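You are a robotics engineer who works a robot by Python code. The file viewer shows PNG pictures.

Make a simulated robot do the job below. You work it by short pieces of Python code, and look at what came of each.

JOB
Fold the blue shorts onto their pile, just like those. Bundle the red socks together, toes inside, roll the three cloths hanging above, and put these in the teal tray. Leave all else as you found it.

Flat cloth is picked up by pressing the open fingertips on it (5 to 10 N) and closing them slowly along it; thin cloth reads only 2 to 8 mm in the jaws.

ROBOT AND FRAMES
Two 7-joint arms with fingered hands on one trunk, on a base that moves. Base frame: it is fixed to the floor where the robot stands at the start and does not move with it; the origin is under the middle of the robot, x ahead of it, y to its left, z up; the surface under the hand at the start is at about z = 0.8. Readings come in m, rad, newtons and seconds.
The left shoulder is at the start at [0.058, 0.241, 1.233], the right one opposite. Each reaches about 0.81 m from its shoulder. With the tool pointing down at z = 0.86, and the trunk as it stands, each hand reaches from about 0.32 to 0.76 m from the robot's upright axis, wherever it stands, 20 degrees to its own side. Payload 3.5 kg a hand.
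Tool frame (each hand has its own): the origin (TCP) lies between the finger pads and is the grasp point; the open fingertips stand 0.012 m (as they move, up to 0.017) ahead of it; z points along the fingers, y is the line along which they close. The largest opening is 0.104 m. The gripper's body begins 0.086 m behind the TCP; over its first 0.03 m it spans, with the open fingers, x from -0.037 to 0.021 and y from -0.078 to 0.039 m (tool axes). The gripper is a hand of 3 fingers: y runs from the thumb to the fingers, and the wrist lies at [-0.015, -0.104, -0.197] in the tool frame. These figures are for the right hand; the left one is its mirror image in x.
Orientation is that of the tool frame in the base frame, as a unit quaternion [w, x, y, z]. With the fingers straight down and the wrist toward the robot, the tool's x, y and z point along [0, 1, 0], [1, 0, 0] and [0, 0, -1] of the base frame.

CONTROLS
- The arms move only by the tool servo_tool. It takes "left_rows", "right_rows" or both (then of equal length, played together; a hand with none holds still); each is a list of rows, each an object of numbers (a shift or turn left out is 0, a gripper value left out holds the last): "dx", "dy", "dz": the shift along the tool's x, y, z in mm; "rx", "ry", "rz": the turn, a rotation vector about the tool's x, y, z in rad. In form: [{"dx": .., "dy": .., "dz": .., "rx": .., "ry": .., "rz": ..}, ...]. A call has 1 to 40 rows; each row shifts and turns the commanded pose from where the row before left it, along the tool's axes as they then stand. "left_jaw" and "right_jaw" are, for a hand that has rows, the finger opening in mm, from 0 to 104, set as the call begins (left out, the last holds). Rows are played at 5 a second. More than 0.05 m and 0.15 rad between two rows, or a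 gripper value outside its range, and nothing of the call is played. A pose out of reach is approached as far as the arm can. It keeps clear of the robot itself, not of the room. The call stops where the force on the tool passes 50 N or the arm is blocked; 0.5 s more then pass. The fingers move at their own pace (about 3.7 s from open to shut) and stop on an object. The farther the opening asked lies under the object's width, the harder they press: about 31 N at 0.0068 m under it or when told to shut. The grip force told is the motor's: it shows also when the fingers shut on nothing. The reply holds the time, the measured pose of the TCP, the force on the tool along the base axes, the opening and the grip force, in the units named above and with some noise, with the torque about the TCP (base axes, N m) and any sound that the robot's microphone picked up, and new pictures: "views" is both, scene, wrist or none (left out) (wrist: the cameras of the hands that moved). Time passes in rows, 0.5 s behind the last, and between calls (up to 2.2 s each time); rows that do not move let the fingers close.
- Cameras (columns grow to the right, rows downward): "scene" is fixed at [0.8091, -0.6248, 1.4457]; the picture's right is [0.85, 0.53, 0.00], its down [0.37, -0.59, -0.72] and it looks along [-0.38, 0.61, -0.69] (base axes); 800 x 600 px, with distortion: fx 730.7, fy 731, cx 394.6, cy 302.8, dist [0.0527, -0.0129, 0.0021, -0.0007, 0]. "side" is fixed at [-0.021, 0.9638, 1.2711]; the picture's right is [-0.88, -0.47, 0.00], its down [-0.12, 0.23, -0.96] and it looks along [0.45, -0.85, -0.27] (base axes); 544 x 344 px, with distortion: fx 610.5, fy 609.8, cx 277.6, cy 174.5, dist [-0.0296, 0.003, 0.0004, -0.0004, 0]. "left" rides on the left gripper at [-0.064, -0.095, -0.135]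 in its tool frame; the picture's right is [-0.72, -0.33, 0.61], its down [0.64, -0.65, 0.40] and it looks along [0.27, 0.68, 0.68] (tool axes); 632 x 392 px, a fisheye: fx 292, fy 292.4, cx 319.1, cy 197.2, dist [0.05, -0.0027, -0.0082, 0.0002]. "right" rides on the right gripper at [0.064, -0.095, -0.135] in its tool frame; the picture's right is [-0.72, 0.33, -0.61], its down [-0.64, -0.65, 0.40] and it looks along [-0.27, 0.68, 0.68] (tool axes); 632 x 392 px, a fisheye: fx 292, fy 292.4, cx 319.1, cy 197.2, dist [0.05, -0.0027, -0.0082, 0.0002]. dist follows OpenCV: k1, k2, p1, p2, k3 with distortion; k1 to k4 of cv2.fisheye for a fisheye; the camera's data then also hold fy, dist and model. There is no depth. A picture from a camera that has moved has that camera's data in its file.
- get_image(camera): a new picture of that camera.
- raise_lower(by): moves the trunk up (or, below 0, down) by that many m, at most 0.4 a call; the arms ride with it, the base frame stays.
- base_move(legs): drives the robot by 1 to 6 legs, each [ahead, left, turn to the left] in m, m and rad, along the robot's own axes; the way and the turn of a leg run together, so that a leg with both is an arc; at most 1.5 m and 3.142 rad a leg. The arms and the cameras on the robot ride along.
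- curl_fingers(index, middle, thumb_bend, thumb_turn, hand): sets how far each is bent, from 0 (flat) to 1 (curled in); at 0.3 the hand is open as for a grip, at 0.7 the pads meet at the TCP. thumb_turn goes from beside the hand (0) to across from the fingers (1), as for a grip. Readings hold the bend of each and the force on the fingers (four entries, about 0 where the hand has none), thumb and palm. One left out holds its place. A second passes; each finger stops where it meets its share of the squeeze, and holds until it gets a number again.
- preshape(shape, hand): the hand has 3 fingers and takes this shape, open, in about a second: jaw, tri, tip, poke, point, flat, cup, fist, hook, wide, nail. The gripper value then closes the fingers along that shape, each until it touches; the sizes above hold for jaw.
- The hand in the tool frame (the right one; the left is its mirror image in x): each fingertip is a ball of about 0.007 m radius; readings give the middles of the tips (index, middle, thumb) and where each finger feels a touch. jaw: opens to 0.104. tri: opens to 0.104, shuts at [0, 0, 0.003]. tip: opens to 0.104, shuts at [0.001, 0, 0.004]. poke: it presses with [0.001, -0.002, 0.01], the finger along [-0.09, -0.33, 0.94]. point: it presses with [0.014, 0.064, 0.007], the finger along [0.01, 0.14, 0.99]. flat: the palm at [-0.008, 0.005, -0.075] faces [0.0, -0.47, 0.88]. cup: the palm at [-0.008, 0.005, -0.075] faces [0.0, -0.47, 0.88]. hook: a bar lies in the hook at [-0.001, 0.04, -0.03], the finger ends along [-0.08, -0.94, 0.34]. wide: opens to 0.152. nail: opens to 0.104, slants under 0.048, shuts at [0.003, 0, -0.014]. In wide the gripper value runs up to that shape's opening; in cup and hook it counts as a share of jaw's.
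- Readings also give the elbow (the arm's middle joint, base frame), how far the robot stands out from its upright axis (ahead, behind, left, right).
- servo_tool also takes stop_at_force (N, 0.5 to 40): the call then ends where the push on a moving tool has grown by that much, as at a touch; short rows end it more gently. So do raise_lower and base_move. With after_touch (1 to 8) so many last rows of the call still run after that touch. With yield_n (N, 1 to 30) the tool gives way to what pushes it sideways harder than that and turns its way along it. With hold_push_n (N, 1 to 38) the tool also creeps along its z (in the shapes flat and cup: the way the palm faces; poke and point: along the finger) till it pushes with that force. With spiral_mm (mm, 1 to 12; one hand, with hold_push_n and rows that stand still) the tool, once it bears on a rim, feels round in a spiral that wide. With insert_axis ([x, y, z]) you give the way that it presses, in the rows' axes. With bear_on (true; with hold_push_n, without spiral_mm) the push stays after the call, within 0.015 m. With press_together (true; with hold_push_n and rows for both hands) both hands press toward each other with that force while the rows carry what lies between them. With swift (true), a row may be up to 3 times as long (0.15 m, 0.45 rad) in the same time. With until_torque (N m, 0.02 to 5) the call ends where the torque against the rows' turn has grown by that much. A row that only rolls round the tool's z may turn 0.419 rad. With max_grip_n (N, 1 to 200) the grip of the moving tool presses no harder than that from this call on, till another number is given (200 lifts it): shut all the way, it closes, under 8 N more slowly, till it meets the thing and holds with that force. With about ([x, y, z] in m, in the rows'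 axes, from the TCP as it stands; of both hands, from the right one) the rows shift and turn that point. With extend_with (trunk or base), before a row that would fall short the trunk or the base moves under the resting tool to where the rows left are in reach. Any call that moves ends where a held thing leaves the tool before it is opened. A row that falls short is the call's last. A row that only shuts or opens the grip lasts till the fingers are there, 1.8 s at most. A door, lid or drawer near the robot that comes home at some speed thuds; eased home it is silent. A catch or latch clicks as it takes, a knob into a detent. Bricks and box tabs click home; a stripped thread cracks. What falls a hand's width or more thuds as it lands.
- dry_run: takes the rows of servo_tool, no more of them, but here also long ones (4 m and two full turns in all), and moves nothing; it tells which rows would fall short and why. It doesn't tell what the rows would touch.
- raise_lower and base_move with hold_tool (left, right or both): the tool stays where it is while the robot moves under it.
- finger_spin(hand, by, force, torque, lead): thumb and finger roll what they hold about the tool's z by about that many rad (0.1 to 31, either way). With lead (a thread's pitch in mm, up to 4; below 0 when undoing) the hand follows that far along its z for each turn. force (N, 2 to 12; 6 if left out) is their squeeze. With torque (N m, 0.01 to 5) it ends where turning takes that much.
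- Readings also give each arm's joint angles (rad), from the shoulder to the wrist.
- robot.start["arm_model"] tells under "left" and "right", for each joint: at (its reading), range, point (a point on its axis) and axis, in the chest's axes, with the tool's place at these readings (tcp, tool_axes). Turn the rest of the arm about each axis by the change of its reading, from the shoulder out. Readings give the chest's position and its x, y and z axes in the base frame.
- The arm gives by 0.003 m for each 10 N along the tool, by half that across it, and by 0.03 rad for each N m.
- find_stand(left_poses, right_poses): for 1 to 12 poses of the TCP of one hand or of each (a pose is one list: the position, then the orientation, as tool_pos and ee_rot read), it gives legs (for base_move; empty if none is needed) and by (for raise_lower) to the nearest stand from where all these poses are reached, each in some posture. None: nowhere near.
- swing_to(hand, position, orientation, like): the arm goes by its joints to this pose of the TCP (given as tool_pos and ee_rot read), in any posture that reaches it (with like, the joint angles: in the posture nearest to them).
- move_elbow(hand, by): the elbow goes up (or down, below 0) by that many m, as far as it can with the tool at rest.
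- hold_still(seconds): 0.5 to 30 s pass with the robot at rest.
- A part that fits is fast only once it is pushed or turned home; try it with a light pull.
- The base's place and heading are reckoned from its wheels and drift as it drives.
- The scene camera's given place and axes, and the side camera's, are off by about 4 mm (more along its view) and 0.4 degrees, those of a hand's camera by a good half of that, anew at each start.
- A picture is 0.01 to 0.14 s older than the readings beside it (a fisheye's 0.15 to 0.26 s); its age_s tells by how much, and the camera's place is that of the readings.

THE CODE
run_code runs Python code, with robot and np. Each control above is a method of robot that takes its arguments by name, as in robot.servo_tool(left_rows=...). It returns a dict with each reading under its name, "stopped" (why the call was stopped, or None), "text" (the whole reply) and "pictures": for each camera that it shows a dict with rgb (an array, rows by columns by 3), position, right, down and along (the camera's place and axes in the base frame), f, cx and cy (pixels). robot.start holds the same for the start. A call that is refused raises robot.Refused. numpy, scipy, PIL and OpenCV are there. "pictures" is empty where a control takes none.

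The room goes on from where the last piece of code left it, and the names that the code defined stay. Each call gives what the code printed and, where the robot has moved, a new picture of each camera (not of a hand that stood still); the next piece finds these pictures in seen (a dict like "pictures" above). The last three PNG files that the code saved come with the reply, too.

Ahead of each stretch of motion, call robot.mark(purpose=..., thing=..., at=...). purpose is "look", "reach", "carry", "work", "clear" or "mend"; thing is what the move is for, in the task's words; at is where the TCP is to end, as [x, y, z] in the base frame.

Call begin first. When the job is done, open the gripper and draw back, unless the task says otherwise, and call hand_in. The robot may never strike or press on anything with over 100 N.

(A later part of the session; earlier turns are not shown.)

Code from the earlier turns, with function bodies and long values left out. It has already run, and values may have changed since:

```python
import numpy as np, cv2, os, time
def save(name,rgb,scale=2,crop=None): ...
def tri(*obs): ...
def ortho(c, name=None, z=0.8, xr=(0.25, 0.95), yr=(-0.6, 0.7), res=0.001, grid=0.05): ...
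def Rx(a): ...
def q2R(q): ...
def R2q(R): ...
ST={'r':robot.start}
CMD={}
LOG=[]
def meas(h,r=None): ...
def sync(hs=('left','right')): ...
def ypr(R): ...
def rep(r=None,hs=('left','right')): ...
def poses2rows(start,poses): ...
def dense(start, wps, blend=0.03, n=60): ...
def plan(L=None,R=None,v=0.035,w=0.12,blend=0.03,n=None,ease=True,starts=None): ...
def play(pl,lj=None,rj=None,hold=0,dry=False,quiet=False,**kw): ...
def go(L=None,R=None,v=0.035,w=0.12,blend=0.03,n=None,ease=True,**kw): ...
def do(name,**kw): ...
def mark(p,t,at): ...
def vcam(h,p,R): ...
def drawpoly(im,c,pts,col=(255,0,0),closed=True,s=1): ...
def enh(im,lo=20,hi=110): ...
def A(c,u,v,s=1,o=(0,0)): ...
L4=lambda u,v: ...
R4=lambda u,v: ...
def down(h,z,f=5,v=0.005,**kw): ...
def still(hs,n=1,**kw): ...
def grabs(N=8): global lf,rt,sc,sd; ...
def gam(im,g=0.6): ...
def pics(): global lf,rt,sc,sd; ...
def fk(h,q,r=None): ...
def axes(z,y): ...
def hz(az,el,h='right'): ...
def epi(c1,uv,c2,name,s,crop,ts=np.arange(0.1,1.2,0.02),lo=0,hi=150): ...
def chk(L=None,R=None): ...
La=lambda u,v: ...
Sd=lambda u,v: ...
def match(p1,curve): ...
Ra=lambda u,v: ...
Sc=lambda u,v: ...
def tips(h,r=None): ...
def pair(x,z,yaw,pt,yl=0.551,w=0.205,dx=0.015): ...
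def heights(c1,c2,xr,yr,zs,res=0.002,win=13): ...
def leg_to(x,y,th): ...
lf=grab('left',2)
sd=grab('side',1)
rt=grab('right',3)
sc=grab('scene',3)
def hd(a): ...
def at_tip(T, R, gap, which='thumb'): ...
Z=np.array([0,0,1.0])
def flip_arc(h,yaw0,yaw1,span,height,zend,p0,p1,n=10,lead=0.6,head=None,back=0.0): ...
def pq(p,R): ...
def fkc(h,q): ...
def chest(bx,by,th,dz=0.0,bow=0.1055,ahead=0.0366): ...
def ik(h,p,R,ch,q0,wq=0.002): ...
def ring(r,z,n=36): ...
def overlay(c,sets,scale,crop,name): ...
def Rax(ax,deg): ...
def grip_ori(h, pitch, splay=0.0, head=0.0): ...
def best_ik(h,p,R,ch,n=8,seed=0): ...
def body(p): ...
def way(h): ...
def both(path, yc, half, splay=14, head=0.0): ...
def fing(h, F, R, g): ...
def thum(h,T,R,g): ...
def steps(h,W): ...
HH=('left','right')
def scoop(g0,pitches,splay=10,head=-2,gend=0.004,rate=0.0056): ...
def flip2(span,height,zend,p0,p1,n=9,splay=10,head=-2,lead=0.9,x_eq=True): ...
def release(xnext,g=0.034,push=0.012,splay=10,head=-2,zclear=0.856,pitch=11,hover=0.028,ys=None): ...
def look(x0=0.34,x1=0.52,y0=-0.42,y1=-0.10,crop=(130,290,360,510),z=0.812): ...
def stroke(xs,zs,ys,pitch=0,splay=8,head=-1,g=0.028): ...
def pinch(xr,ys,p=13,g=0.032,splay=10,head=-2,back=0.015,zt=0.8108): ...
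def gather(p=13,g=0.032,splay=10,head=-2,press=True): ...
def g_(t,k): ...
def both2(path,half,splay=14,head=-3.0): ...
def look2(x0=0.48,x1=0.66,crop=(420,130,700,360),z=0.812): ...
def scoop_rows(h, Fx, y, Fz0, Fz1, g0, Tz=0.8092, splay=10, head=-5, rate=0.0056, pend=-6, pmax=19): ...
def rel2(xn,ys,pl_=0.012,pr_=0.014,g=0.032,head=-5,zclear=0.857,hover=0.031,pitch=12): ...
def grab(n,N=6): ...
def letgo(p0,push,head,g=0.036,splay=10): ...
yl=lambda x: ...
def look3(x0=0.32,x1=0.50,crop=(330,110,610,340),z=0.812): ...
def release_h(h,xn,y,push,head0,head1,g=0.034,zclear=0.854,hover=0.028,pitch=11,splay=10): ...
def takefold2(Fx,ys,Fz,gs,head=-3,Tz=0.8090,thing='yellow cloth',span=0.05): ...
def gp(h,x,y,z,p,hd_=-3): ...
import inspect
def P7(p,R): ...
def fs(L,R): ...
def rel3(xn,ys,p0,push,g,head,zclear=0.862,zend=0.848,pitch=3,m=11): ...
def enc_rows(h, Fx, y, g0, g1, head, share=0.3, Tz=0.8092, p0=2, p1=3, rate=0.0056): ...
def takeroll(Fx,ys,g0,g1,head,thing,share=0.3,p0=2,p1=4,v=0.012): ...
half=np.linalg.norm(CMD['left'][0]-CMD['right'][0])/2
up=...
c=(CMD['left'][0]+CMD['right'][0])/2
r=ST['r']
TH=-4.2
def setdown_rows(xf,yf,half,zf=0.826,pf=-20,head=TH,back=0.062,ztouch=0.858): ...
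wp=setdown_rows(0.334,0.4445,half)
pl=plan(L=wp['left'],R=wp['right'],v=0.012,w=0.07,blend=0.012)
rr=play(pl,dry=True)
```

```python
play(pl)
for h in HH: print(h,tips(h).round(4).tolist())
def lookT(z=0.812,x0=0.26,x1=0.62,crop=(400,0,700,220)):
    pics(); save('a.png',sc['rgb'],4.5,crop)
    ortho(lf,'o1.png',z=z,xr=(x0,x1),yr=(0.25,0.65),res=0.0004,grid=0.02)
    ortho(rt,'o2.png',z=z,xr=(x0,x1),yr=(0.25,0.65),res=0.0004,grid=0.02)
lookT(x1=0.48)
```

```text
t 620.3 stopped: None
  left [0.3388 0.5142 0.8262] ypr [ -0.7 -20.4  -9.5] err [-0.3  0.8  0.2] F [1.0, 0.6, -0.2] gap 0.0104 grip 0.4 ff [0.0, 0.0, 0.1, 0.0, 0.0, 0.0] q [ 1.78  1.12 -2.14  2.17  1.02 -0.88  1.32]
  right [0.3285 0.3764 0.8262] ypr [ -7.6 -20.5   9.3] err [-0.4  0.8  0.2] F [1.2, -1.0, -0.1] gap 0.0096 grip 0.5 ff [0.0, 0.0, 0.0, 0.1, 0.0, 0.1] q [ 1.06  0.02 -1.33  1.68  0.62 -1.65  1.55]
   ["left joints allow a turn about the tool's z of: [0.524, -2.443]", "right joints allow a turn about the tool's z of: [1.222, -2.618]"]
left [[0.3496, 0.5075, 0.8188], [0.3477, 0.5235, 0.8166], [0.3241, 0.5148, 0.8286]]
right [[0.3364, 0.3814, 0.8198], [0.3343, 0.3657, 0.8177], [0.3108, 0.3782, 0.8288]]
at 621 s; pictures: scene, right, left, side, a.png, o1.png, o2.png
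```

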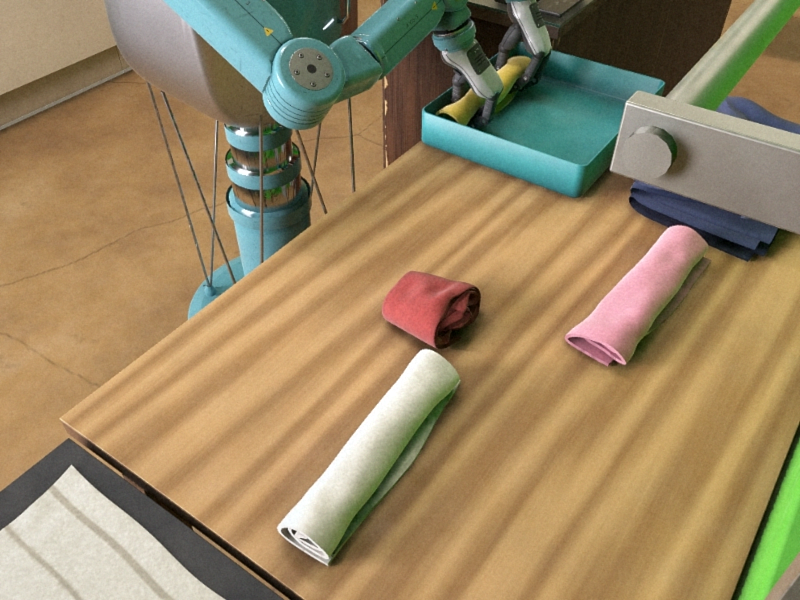

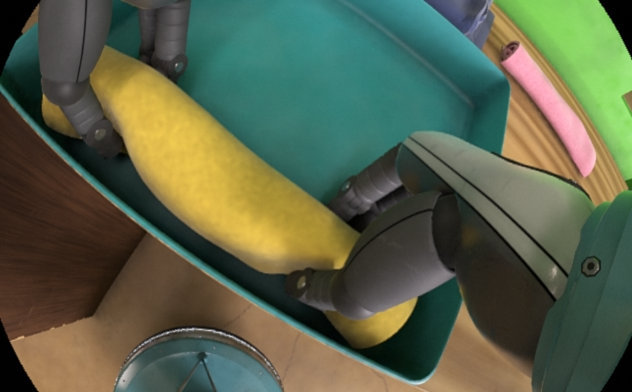

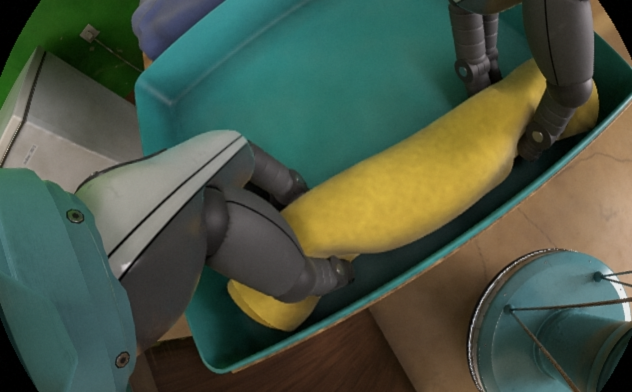

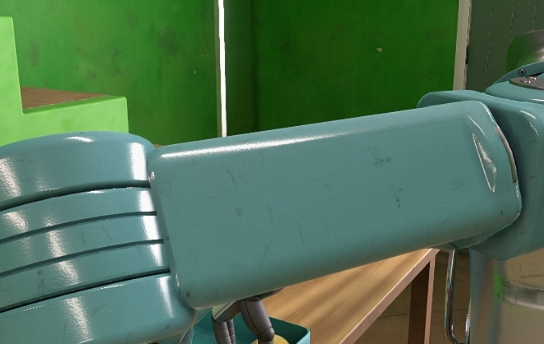

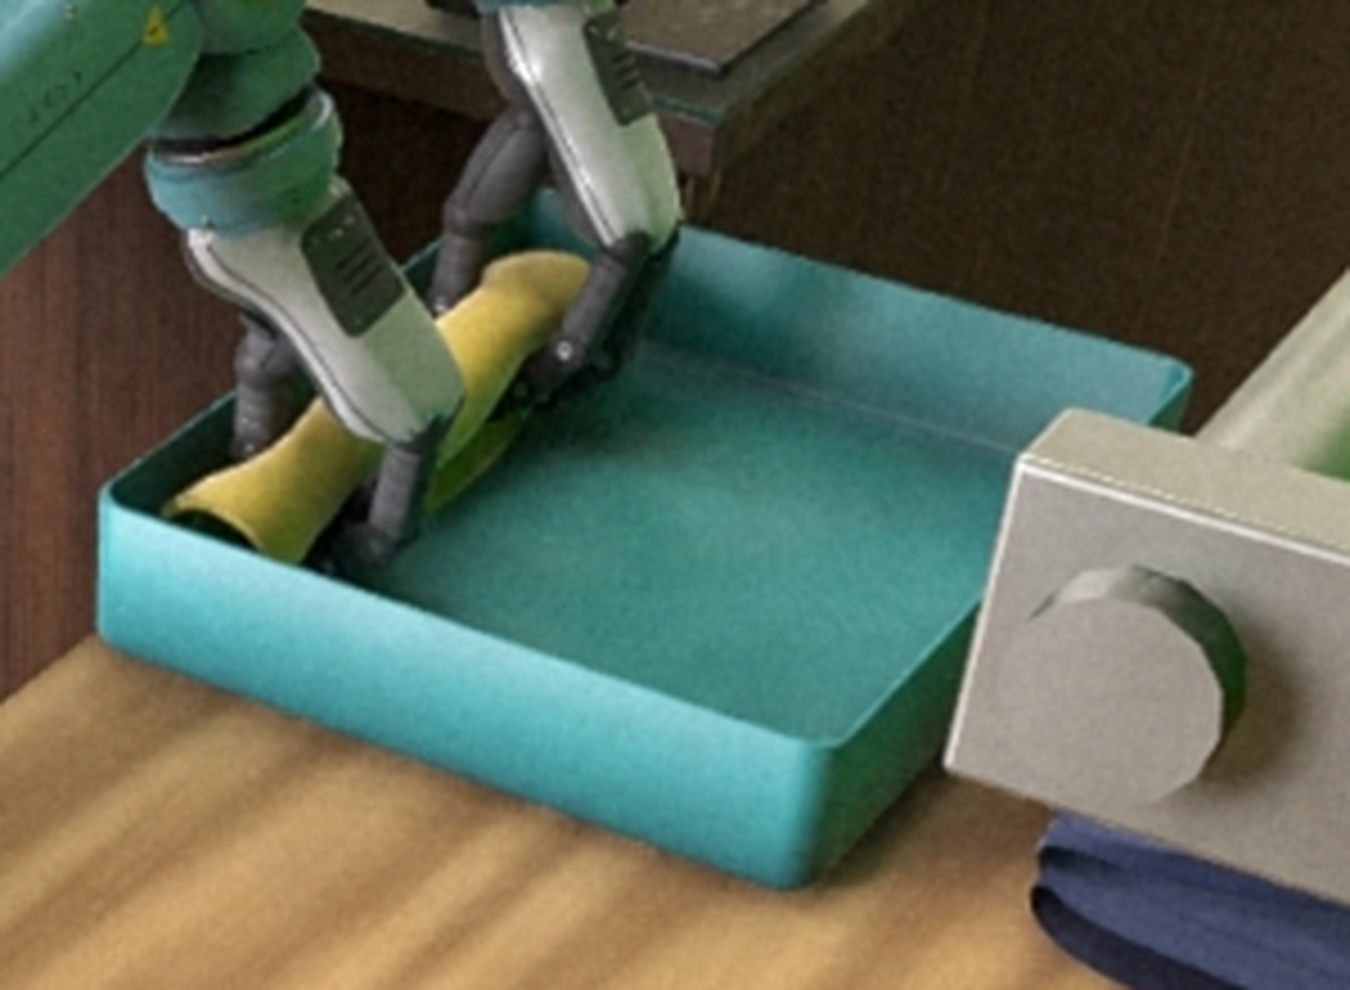

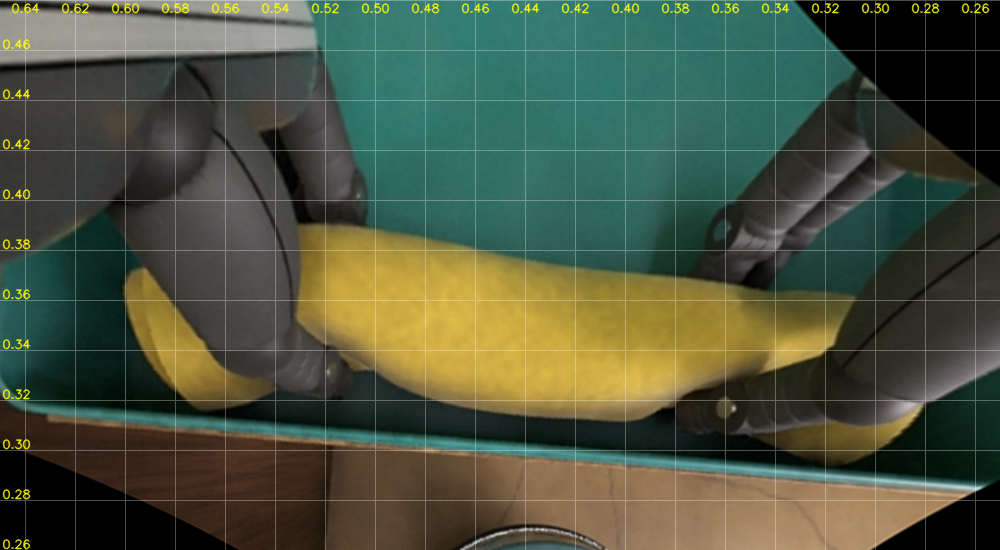

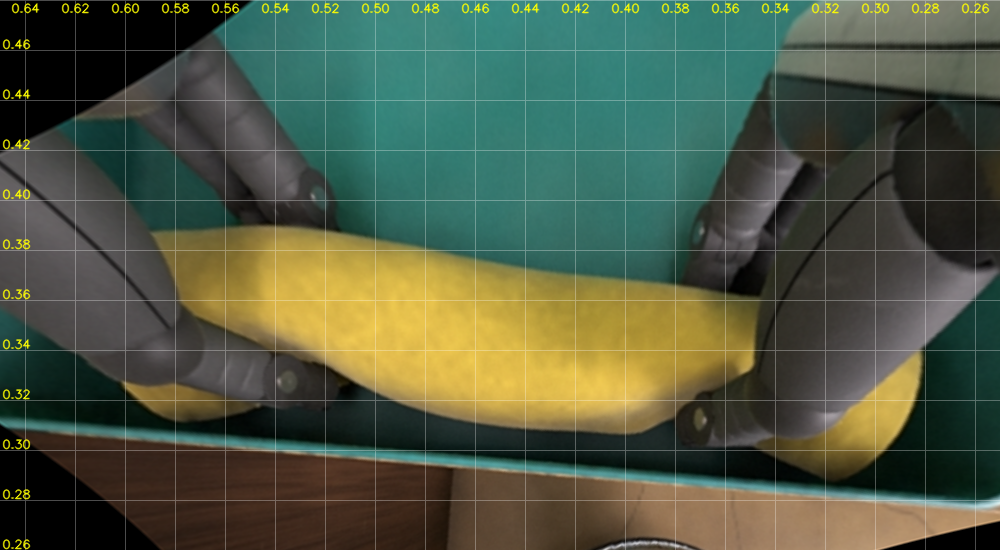

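```python
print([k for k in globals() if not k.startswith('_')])
save('a.png',robot.start['pictures']['side']['rgb'],2)
save('b.png',robot.start['pictures']['scene']['rgb'],1.3)
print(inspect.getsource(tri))
for i,t in enumerate(LOG):
    import re
    m=re.search(r'left_tool_pos: \[([^\]]*)\]',t); m2=re.search(r'right_tool_pos: \[([^\]]*)\]',t)
    if m and float(m.group(1).split(',')[2])>1.0: print(i,m.group(1),'|',m2.group(1))
```

```text
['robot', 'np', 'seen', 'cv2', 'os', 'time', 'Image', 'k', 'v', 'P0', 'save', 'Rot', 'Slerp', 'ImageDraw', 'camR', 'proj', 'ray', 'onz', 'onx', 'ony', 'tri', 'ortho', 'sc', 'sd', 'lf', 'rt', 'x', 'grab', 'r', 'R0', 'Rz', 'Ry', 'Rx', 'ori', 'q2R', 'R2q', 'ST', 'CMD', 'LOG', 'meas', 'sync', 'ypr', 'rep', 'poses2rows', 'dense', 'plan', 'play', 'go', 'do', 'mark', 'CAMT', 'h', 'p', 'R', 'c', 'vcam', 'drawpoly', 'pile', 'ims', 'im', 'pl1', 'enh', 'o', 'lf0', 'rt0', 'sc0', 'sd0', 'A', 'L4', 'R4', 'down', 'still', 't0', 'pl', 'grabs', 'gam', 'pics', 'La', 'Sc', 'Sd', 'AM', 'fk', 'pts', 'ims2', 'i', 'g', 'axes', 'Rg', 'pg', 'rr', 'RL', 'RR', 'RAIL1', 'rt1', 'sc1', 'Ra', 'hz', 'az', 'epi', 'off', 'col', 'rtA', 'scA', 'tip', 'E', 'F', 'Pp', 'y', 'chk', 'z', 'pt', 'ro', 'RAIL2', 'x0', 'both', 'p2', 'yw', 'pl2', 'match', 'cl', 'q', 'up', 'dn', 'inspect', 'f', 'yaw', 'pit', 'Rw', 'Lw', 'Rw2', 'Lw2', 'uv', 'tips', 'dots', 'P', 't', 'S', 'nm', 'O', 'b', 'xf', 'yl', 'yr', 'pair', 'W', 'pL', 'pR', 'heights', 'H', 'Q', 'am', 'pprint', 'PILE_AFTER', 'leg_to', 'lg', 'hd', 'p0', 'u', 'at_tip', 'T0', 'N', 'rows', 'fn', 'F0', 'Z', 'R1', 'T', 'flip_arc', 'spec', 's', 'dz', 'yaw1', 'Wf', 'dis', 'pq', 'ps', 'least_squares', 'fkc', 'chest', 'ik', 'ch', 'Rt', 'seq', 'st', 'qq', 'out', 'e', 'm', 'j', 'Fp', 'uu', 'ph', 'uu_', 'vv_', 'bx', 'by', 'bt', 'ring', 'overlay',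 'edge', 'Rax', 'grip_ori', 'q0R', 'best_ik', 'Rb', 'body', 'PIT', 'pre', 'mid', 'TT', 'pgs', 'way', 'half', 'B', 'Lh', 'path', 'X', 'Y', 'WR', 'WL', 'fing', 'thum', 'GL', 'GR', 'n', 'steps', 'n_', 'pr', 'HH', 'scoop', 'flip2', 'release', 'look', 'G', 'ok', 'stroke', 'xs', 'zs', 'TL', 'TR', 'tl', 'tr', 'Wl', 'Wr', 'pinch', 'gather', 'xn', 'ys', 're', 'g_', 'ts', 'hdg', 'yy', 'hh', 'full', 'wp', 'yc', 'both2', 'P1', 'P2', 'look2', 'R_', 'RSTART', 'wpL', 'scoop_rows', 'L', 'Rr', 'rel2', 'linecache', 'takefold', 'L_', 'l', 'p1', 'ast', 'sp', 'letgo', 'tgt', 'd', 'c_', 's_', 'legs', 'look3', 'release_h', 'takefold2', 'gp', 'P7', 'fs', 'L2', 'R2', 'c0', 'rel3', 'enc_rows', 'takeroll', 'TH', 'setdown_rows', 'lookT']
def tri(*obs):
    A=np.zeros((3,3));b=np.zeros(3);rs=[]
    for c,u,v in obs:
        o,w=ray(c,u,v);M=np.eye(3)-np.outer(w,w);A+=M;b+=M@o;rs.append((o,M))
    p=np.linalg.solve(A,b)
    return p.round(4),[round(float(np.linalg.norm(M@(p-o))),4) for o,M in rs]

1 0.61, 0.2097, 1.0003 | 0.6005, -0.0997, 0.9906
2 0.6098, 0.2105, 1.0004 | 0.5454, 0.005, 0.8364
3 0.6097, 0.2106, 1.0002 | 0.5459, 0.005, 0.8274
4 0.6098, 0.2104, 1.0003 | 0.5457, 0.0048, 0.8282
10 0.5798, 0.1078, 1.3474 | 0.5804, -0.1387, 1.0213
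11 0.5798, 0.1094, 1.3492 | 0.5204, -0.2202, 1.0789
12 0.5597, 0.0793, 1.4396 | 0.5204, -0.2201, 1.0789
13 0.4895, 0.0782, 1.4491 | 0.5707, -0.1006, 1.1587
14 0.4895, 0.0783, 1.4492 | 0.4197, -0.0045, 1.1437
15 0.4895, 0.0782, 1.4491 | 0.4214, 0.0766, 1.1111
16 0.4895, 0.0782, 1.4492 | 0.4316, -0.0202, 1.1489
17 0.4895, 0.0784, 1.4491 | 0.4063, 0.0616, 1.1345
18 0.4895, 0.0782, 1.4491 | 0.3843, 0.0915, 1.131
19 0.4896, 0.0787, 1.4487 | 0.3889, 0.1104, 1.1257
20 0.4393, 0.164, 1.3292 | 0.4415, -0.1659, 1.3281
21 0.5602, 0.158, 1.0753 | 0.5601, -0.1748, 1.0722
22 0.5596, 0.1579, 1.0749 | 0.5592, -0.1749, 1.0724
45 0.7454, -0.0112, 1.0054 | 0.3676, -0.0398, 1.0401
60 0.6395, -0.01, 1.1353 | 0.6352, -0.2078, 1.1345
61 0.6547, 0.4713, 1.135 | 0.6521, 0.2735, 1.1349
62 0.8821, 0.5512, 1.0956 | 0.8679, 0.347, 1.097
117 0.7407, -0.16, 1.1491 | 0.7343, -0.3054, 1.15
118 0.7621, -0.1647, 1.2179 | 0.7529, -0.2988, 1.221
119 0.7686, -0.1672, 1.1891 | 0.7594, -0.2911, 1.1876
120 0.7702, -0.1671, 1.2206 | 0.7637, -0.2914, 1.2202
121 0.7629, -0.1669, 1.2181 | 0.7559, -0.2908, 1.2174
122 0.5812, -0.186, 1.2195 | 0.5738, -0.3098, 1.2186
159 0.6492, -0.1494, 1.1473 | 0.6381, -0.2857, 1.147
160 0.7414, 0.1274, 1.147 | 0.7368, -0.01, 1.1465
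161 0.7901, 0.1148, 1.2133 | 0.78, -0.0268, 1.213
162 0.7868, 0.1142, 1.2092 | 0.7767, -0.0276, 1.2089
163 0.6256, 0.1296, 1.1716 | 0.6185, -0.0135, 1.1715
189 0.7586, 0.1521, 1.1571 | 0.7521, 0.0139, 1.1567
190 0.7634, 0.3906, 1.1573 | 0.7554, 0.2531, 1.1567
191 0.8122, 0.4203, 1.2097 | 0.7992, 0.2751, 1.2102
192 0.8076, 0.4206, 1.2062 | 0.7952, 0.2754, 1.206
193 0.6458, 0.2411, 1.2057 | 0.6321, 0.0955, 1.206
at 621 s; pictures: a.png, b.png
```

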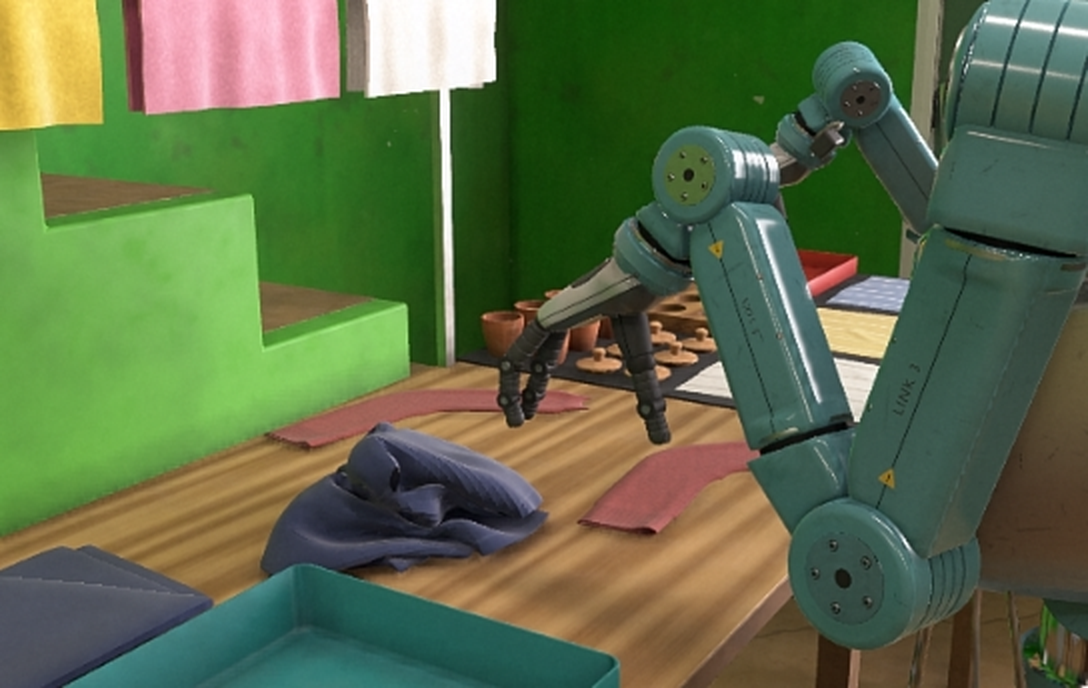

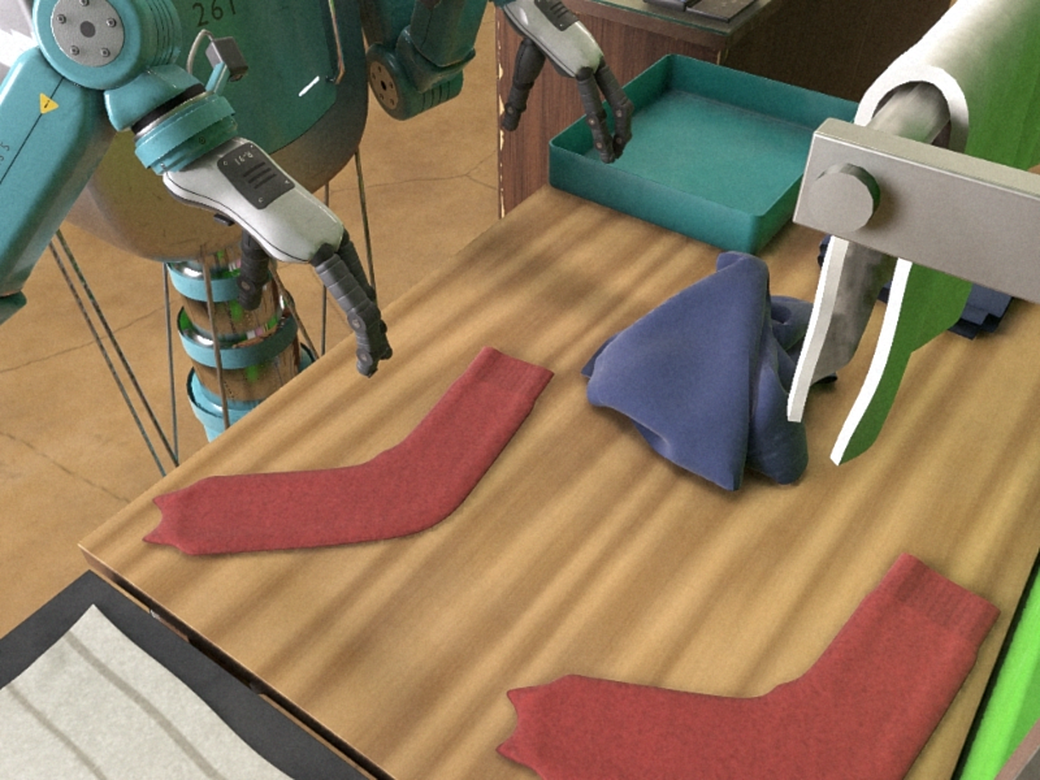

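```python
def open_rows(head,g1=0.085,gs=0.013,fwd=0.002,Fmin=0.819,hold=7,lag=1.0):
    sync(); W={}
    rise=[0.002,0.006,0.013,0.023,0.035,0.049,0.061,0.069]
    for h in HH:
        T0=tips(h)[2]; W[h]=[]; p0=ypr(CMD[h][1])[1]
        for k in range(1,hold+len(rise)+1):
            g=min(g1,gs+0.0056*max(0,k-lag)); dz=0 if k<=hold else rise[k-hold-1]
            p=max(p0,-np.degrees(np.arcsin(max(0.003,T0[2]-Fmin)/(g+0.015))))
            W[h].append(thum(h,T0+hd(head)*(fwd*min(1,k/3)+max(0,dz-0.03)*0.4)+Z*dz,grip_ori(h,p,10,head),g))
    return W
W=open_rows(TH)
print([np.round(p,3).tolist() for p,R in W['left']]); print(steps('left',W['left']))
rr=play(W,dry=True)
if 'every row' in rr['text']:
    mark('clear','yellow cloth',(W['left'][-1][0]+W['right'][-1][0])/2)
    play(W,lj=85,rj=85)
    for h in HH: print(h,tips(h).round(4).tolist())
    lookT(z=0.815,x1=0.48)
```

```text
[[0.339, 0.514, 0.826], [0.343, 0.514, 0.827], [0.346, 0.514, 0.827], [0.349, 0.513, 0.827], [0.352, 0.513, 0.827], [0.355, 0.513, 0.827], [0.357, 0.513, 0.827], [0.36, 0.513, 0.829], [0.363, 0.512, 0.833], [0.366, 0.512, 0.84], [0.369, 0.512, 0.85], [0.373, 0.512, 0.862], [0.382, 0.511, 0.876], [0.389, 0.511, 0.888], [0.392, 0.51, 0.896]]
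[(np.float64(0.7), np.float64(0.003)), (np.float64(3.5), np.float64(0.06)), (np.float64(3.5), np.float64(0.042)), (np.float64(2.8), np.float64(0.032)), (np.float64(2.8), np.float64(0.024)), (np.float64(2.8), np.float64(0.019)), (np.float64(2.8), np.float64(0.016)), (np.float64(3.4), np.float64(0.013)), (np.float64(4.9), np.float64(0.011)), (np.float64(7.5), np.float64(0.01)), (np.float64(10.4), np.float64(0.008)), (np.float64(12.9), np.float64(0.007)), (np.float64(16.3), np.float64(0.006)), (np.float64(14.0), np.float64(0.005)), (np.float64(8.6), np.float64(0.0))]
dry 15 every row is in reach
left fingertips at the last pose, as now bent (base frame): [[0.404, 0.502, 0.891], [0.403, 0.519, 0.888], [0.378, 0.51, 0.894]]
right fingertips at the last pose, as now bent (base frame): [[0.389, 0.377, 0.892], [0.387, 0.361, 0.889], [0.36, 0.374, 0.894]]
t 626.8 stopped: None
  left [0.3913 0.51   0.8955] ypr [ -3.2  -5.8 -10. ] err [-0.8 -0.3 -0.2] F [0.6, 0.4, -0.3] gap 0.0851 grip 0.1 ff [0.0, 0.0, 0.0, 0.0, 0.0, 0.0] q [ 1.88  1.18 -2.06  2.24  0.9  -0.92  1.36]
  right [0.3788 0.3713 0.8951] ypr [-5.2 -5.5 10.2] err [ 0.1 -1.4 -0.7] F [0.0, -0.1, -0.3] gap 0.0855 grip 0.1 ff [0.1, 0.1, 0.0, 0.1, 0.0, 0.0] q [ 1.18  0.02 -1.32  1.76  0.5  -1.71  1.55]
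   ["left joints allow a turn about the tool's z of: [0.524, -2.443]", "right joints allow a turn about the tool's z of: [1.396, -2.967]"]
left [[0.4403, 0.5003, 0.8876], [0.4407, 0.5165, 0.8834], [0.3408, 0.5125, 0.8973]]
right [[0.4281, 0.3743, 0.8878], [0.4266, 0.3573, 0.8844], [0.3283, 0.3753, 0.897]]
at 627 s; pictures: scene, right, left, side, a.png, o1.png, o2.png
```

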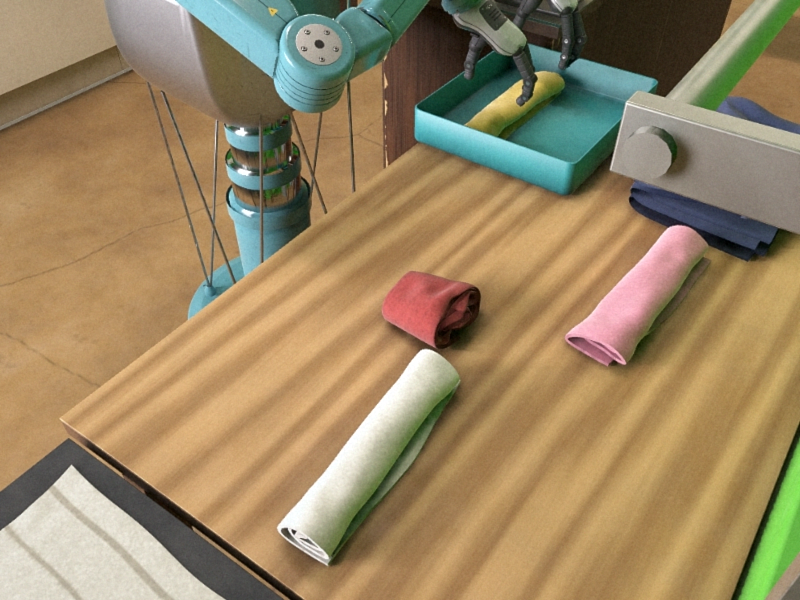

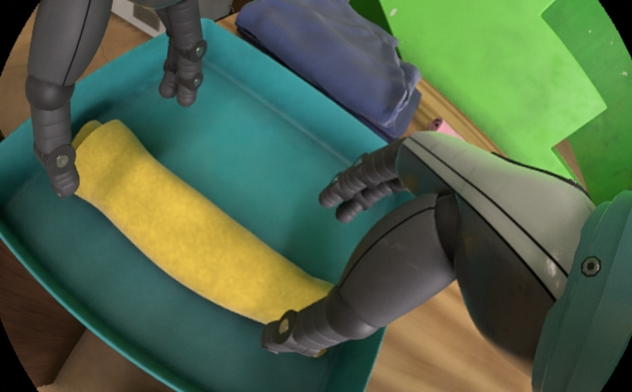

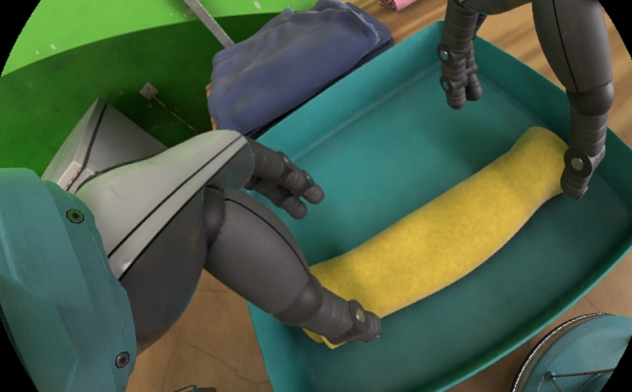

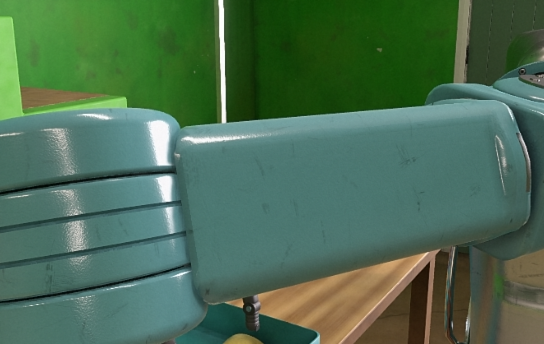

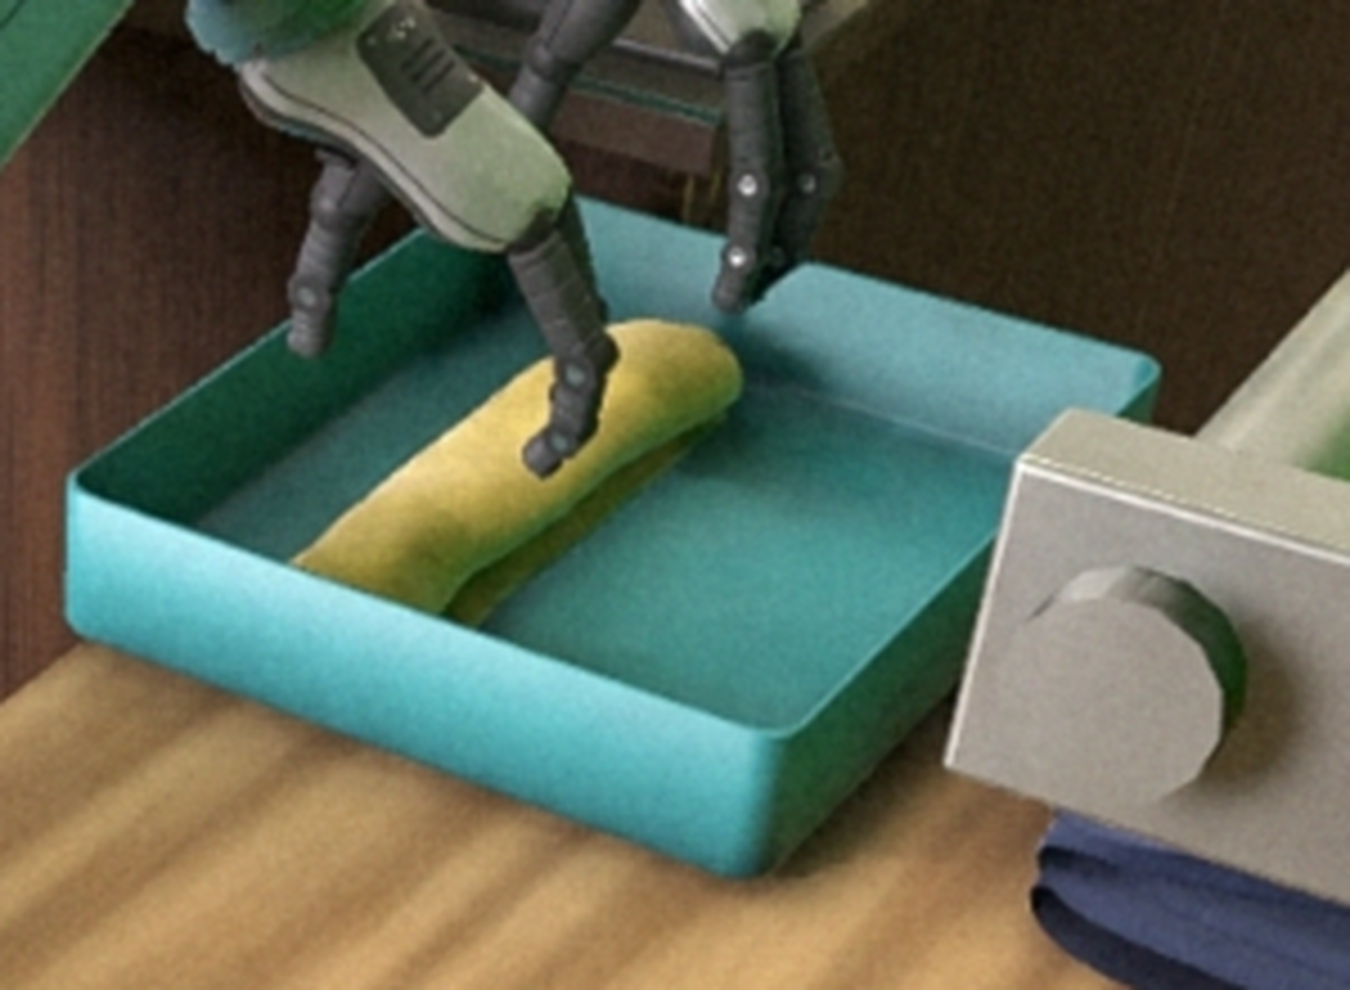

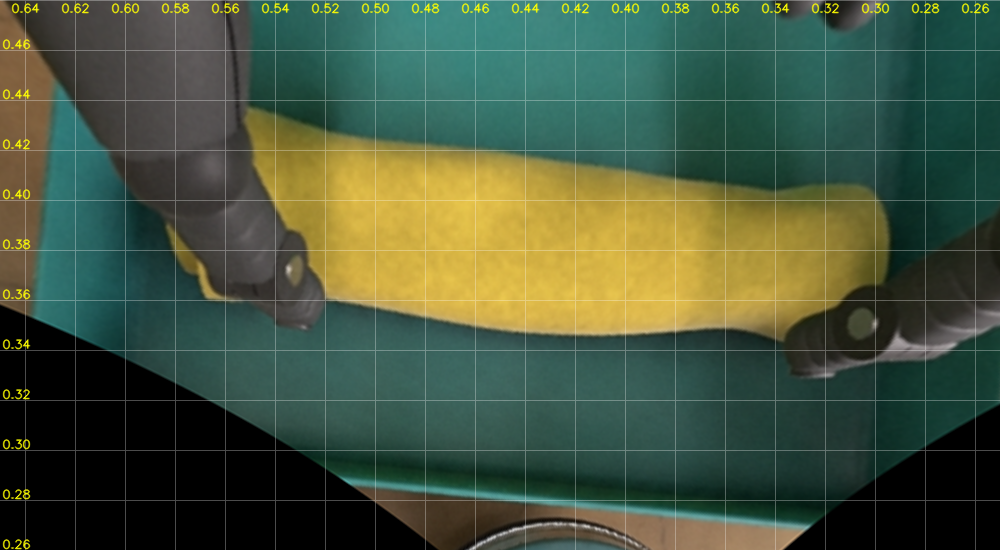

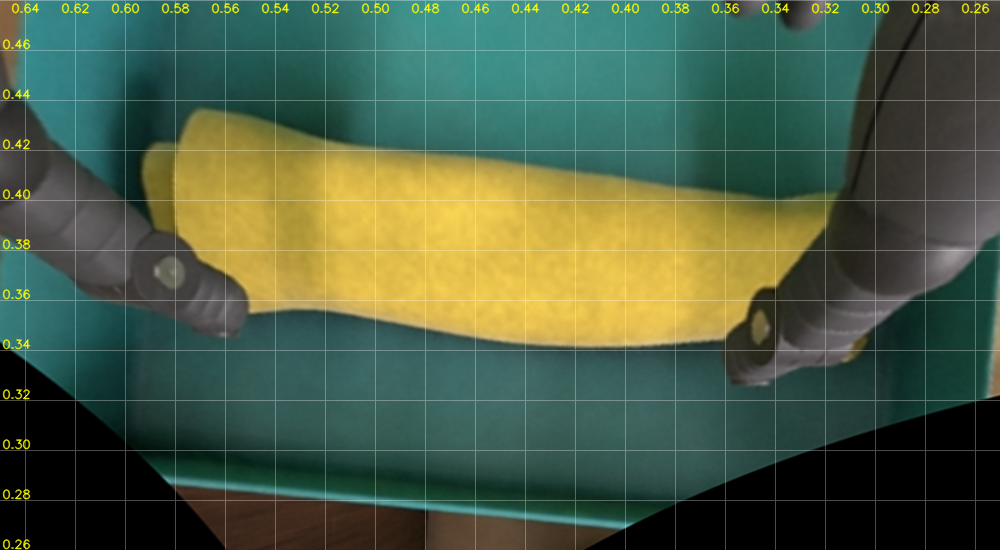

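```python
print(LOG[-1][:1500])
ortho(lf,'o1.png',z=0.854,xr=(0.24,0.62),yr=(0.22,0.66),res=0.0005,grid=0.02)
ortho(rt,'o2.png',z=0.854,xr=(0.24,0.62),yr=(0.22,0.66),res=0.0005,grid=0.02)
print(lf['position'],rt['position'])
ortho(sc,'o3.png',z=0.806,xr=(0.24,0.62),yr=(0.22,0.66),res=0.0005,grid=0.02)
```

```text
time_s: 626.8
left_tool_pos: [0.3913, 0.51, 0.8955]
left_ee_rot: [0.023, 0.726, 0.68, -0.098]
left_ft_force: [0.6, 0.4, -0.3]
left_moment: [-0.08, 0.08, -0.03]
left_finger_gap: 0.0851
left_finger_force: 0.1
left_shape: jaw
left_bend: [0.37, 0.37, 0.38, 0.98]
left_finger forces: [0.0, 0.0, 0.0, 0.0, 0.0, 0.0]
left_fingertips: [[-0.0054, 0.0501, 0.0039], [0.0112, 0.0498, 0.0053], [-0.0007, -0.0505, 0.0034]]
left_joint angles: [1.883, 1.176, -2.058, 2.244, 0.895, -0.915, 1.365]
left_elbow: [0.172, 0.793, 1.184]
right_tool_pos: [0.3788, 0.3713, 0.8951]
right_ee_rot: [-0.095, 0.732, 0.674, 0.033]
right_ft_force: [0.0, -0.1, -0.3]
right_moment: [0.02, -0.03, -0.01]
right_finger_gap: 0.0855
right_finger_force: 0.1
right_shape: jaw
right_bend: [0.37, 0.37, 0.37, 0.98]
right_finger forces: [0.1, 0.1, 0.0, 0.1, 0.0, 0.0]
right_fingertips: [[0.0061, 0.0494, 0.0038], [-0.0113, 0.0495, 0.0041], [-0.0003, -0.0506, 0.0029]]
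right_joint angles: [1.183, 0.019, -1.319, 1.763, 0.496, -1.709, 1.553]
right_elbow: [0.256, 0.059, 1.026]
left joints allow a turn about the tool's z of: [0.524, -2.443]
right joints allow a turn about the tool's z of: [1.396, -2.967]
trunk travel left (down, up): [-0.272, 0.482]
robot x, y, heading: [-0.068, 0.2964, -0.051]
stands out: [0.52, 0.24, 0.58, 0.3]
chest position: [-0.0145, 0.2928, 1.1778]
chest axes: [[0.9871, -0.0534, -0.1511], [0.0541, 0.9985, 0.0], [0.1509, -0.0082, 0.9885]]
[0.3096 0.4767 1.0486] [0.3013 0.4169 1.047 ]
at 627 s; pictures: o1.png, o2.png, o3.png
```

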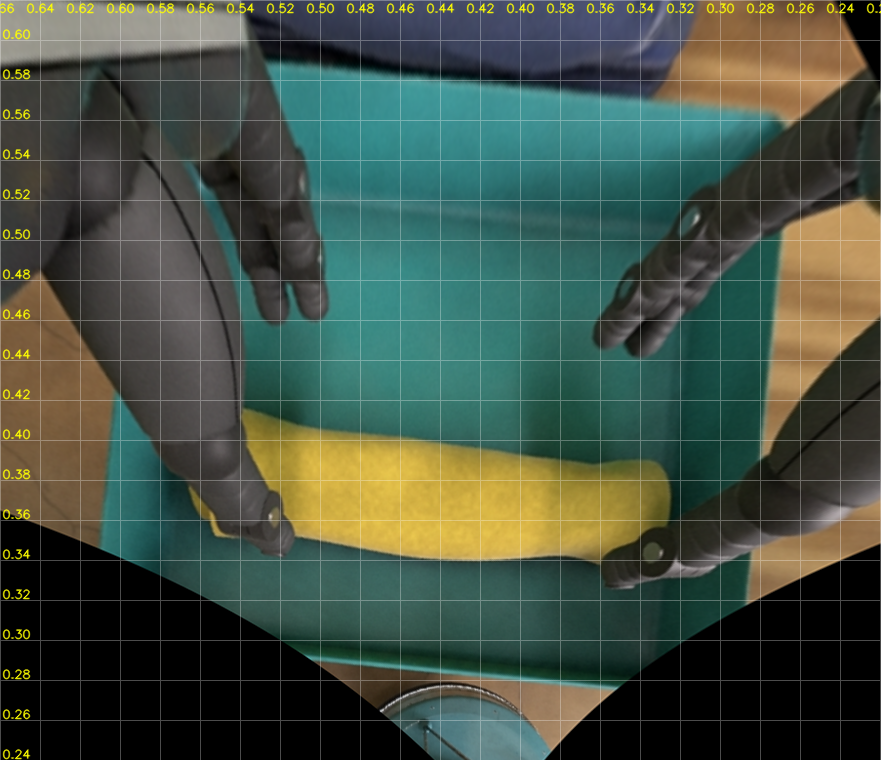

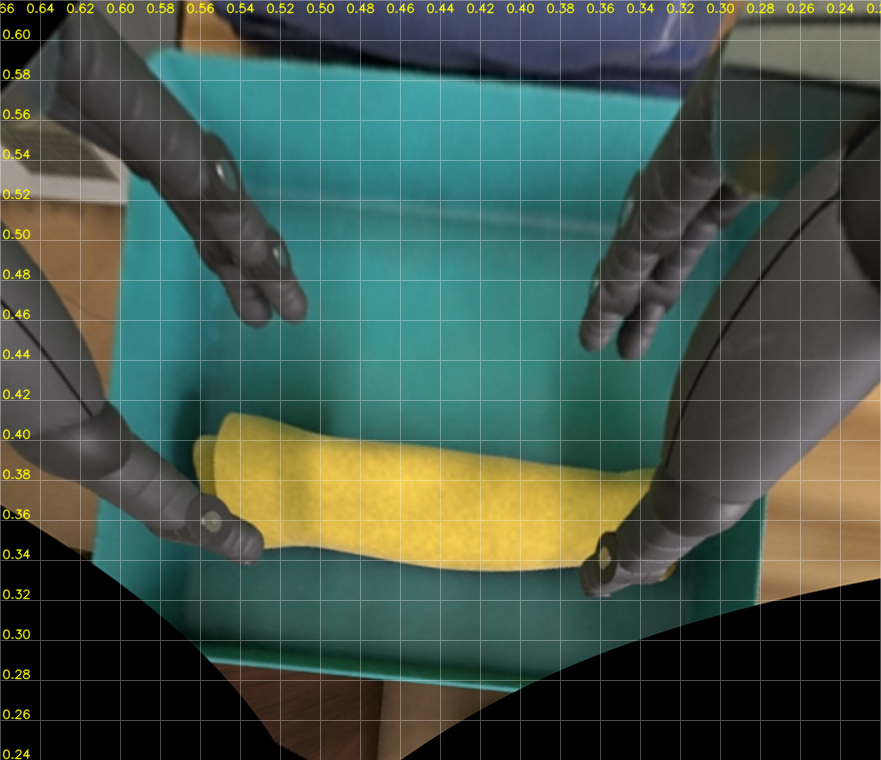

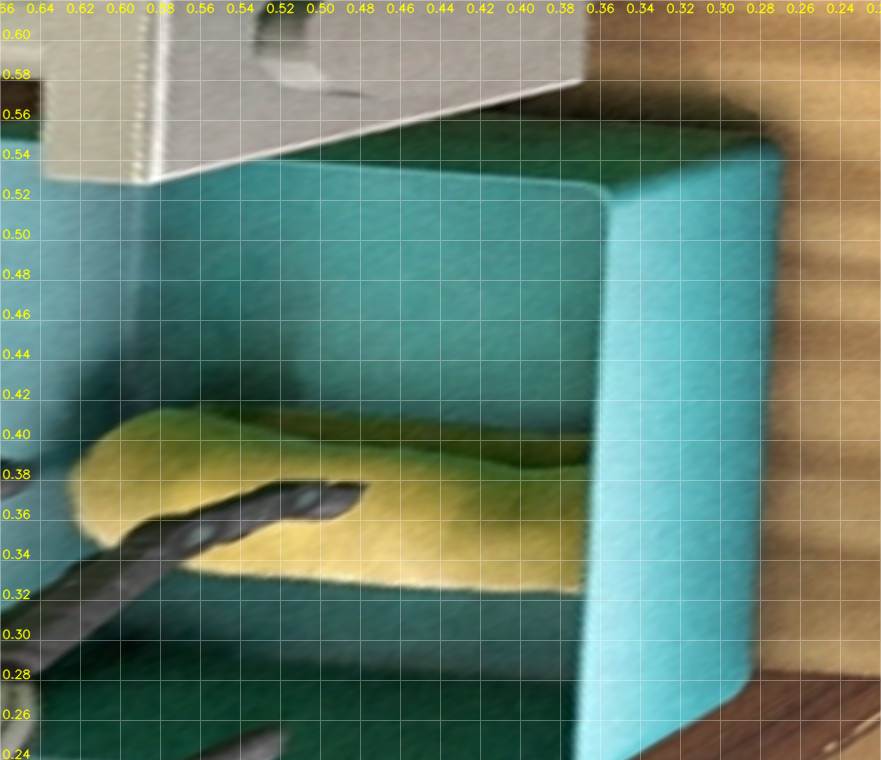

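```python
TH=-5.2; sync(); u_=hd(TH)
C={'left':np.array([0.3895,0.508,0]),'right':np.array([0.3775,0.372,0])}
A={h:(C[h]+Z*0.8235,grip_ori(h,-3,10,TH)) for h in HH}
pl=plan(L=[(A['left'][0]+Z*0.03,A['left'][1]),A['left']],R=[(A['right'][0]+Z*0.03,A['right'][1]),A['right']],v=0.014,blend=0.01)
B={h:[] for h in HH}
for h in HH:
    for s,p,z in ((0.02,-3.5,0.8235),(0.04,-4,0.8235),(0.06,-4.5,0.8236),(0.08,-5,0.8238),(0.11,-5.5,0.824),(0.16,-6,0.8242),(0.24,-7,0.8245),(0.38,-8,0.825),(0.55,-9,0.8252),(0.72,-10,0.8255),(0.86,-10,0.8255),(0.95,-10,0.8255),(1,-10,0.8255)):
        B[h].append((C[h]-u_*0.051*s+Z*z,grip_ori(h,p,10,TH)))
rr=play({h:pl[h]+B[h] for h in HH},dry=True)
if 'every row' in rr['text']:
    mark('mend','yellow cloth',(B['left'][-1][0]+B['right'][-1][0])/2)
    play(pl,lj=78,rj=78)
    for h in HH: print(h,tips(h).round(4).tolist())
    play(B,lj=40,rj=40)
    for h in HH: print(h,tips(h).round(4).tolist())
    lookT(z=0.82,x0=0.25,x1=0.46)
```

```text
dry 20 every row is in reach
left fingertips at the last pose, as now bent (base frame): [[0.388, 0.501, 0.814], [0.389, 0.518, 0.811], [0.289, 0.516, 0.831]]
right fingertips at the last pose, as now bent (base frame): [[0.375, 0.379, 0.815], [0.373, 0.362, 0.812], [0.276, 0.382, 0.832]]
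t 629.2 stopped: None
  left [0.3903 0.5076 0.8238] ypr [-4.6 -2.7 -9.7] err [ 0.8 -0.4  0.3] F [0.7, 0.5, 0.8] gap 0.0799 grip 0.1 ff [0.0, 0.0, 0.1, 0.0, 0.0, 0.1] q [ 1.64  1.12 -2.06  2.17  0.54 -0.82  1.55]
  right [0.3777 0.3719 0.8249] ypr [-6.  -3.   9.9] err [ 0.2 -0.1  1.4] F [0.1, -0.4, 0.5] gap 0.0788 grip 0.1 ff [0.0, 0.0, 0.1, 0.0, 0.0, 0.1] q [ 1.08  0.03 -1.44  1.68  0.34 -1.57  1.62]
   ["left joints allow a turn about the tool's z of: [0.524, -2.094]", "right joints allow a turn about the tool's z of: [1.222, -1.222]"]
left [[0.4352, 0.497, 0.8189], [0.4374, 0.5135, 0.8155], [0.3437, 0.5117, 0.823]]
right [[0.4238, 0.3741, 0.8202], [0.4219, 0.3569, 0.8169], [0.331, 0.3781, 0.8251]]
t 632.3 stopped: None
  left [0.3395 0.5122 0.8256] ypr [-3.4 -9.8 -9.4] err [ 0.8 -0.4  0.1] F [1.3, 0.6, 0.5] gap 0.0344 grip 0.5 ff [0.0, 0.1, 0.0, 0.0, 0.0, 0.0] q [ 1.7   1.18 -2.13  2.28  0.66 -0.88  1.5 ]
  right [0.3267 0.3767 0.8271] ypr [-7.2 -9.8  9.6] err [-0.   0.1  1.6] F [0.5, -0.6, -0.2] gap 0.0366 grip 0.7 ff [0.1, 0.1, 0.0, 0.1, 0.0, 0.0] q [ 1.05  0.02 -1.43  1.78  0.42 -1.68  1.66]
   ["left joints allow a turn about the tool's z of: [0.524, -1.92]", "right joints allow a turn about the tool's z of: [1.396, -1.396]"]
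left [[0.3592, 0.5037, 0.8202], [0.3631, 0.5203, 0.817], [0.314, 0.5141, 0.8272]]
right [[0.3483, 0.3812, 0.8217], [0.3486, 0.3654, 0.8174], [0.3008, 0.3796, 0.8295]]
at 632 s; pictures: scene, right, left, side, a.png, o1.png, o2.png
```

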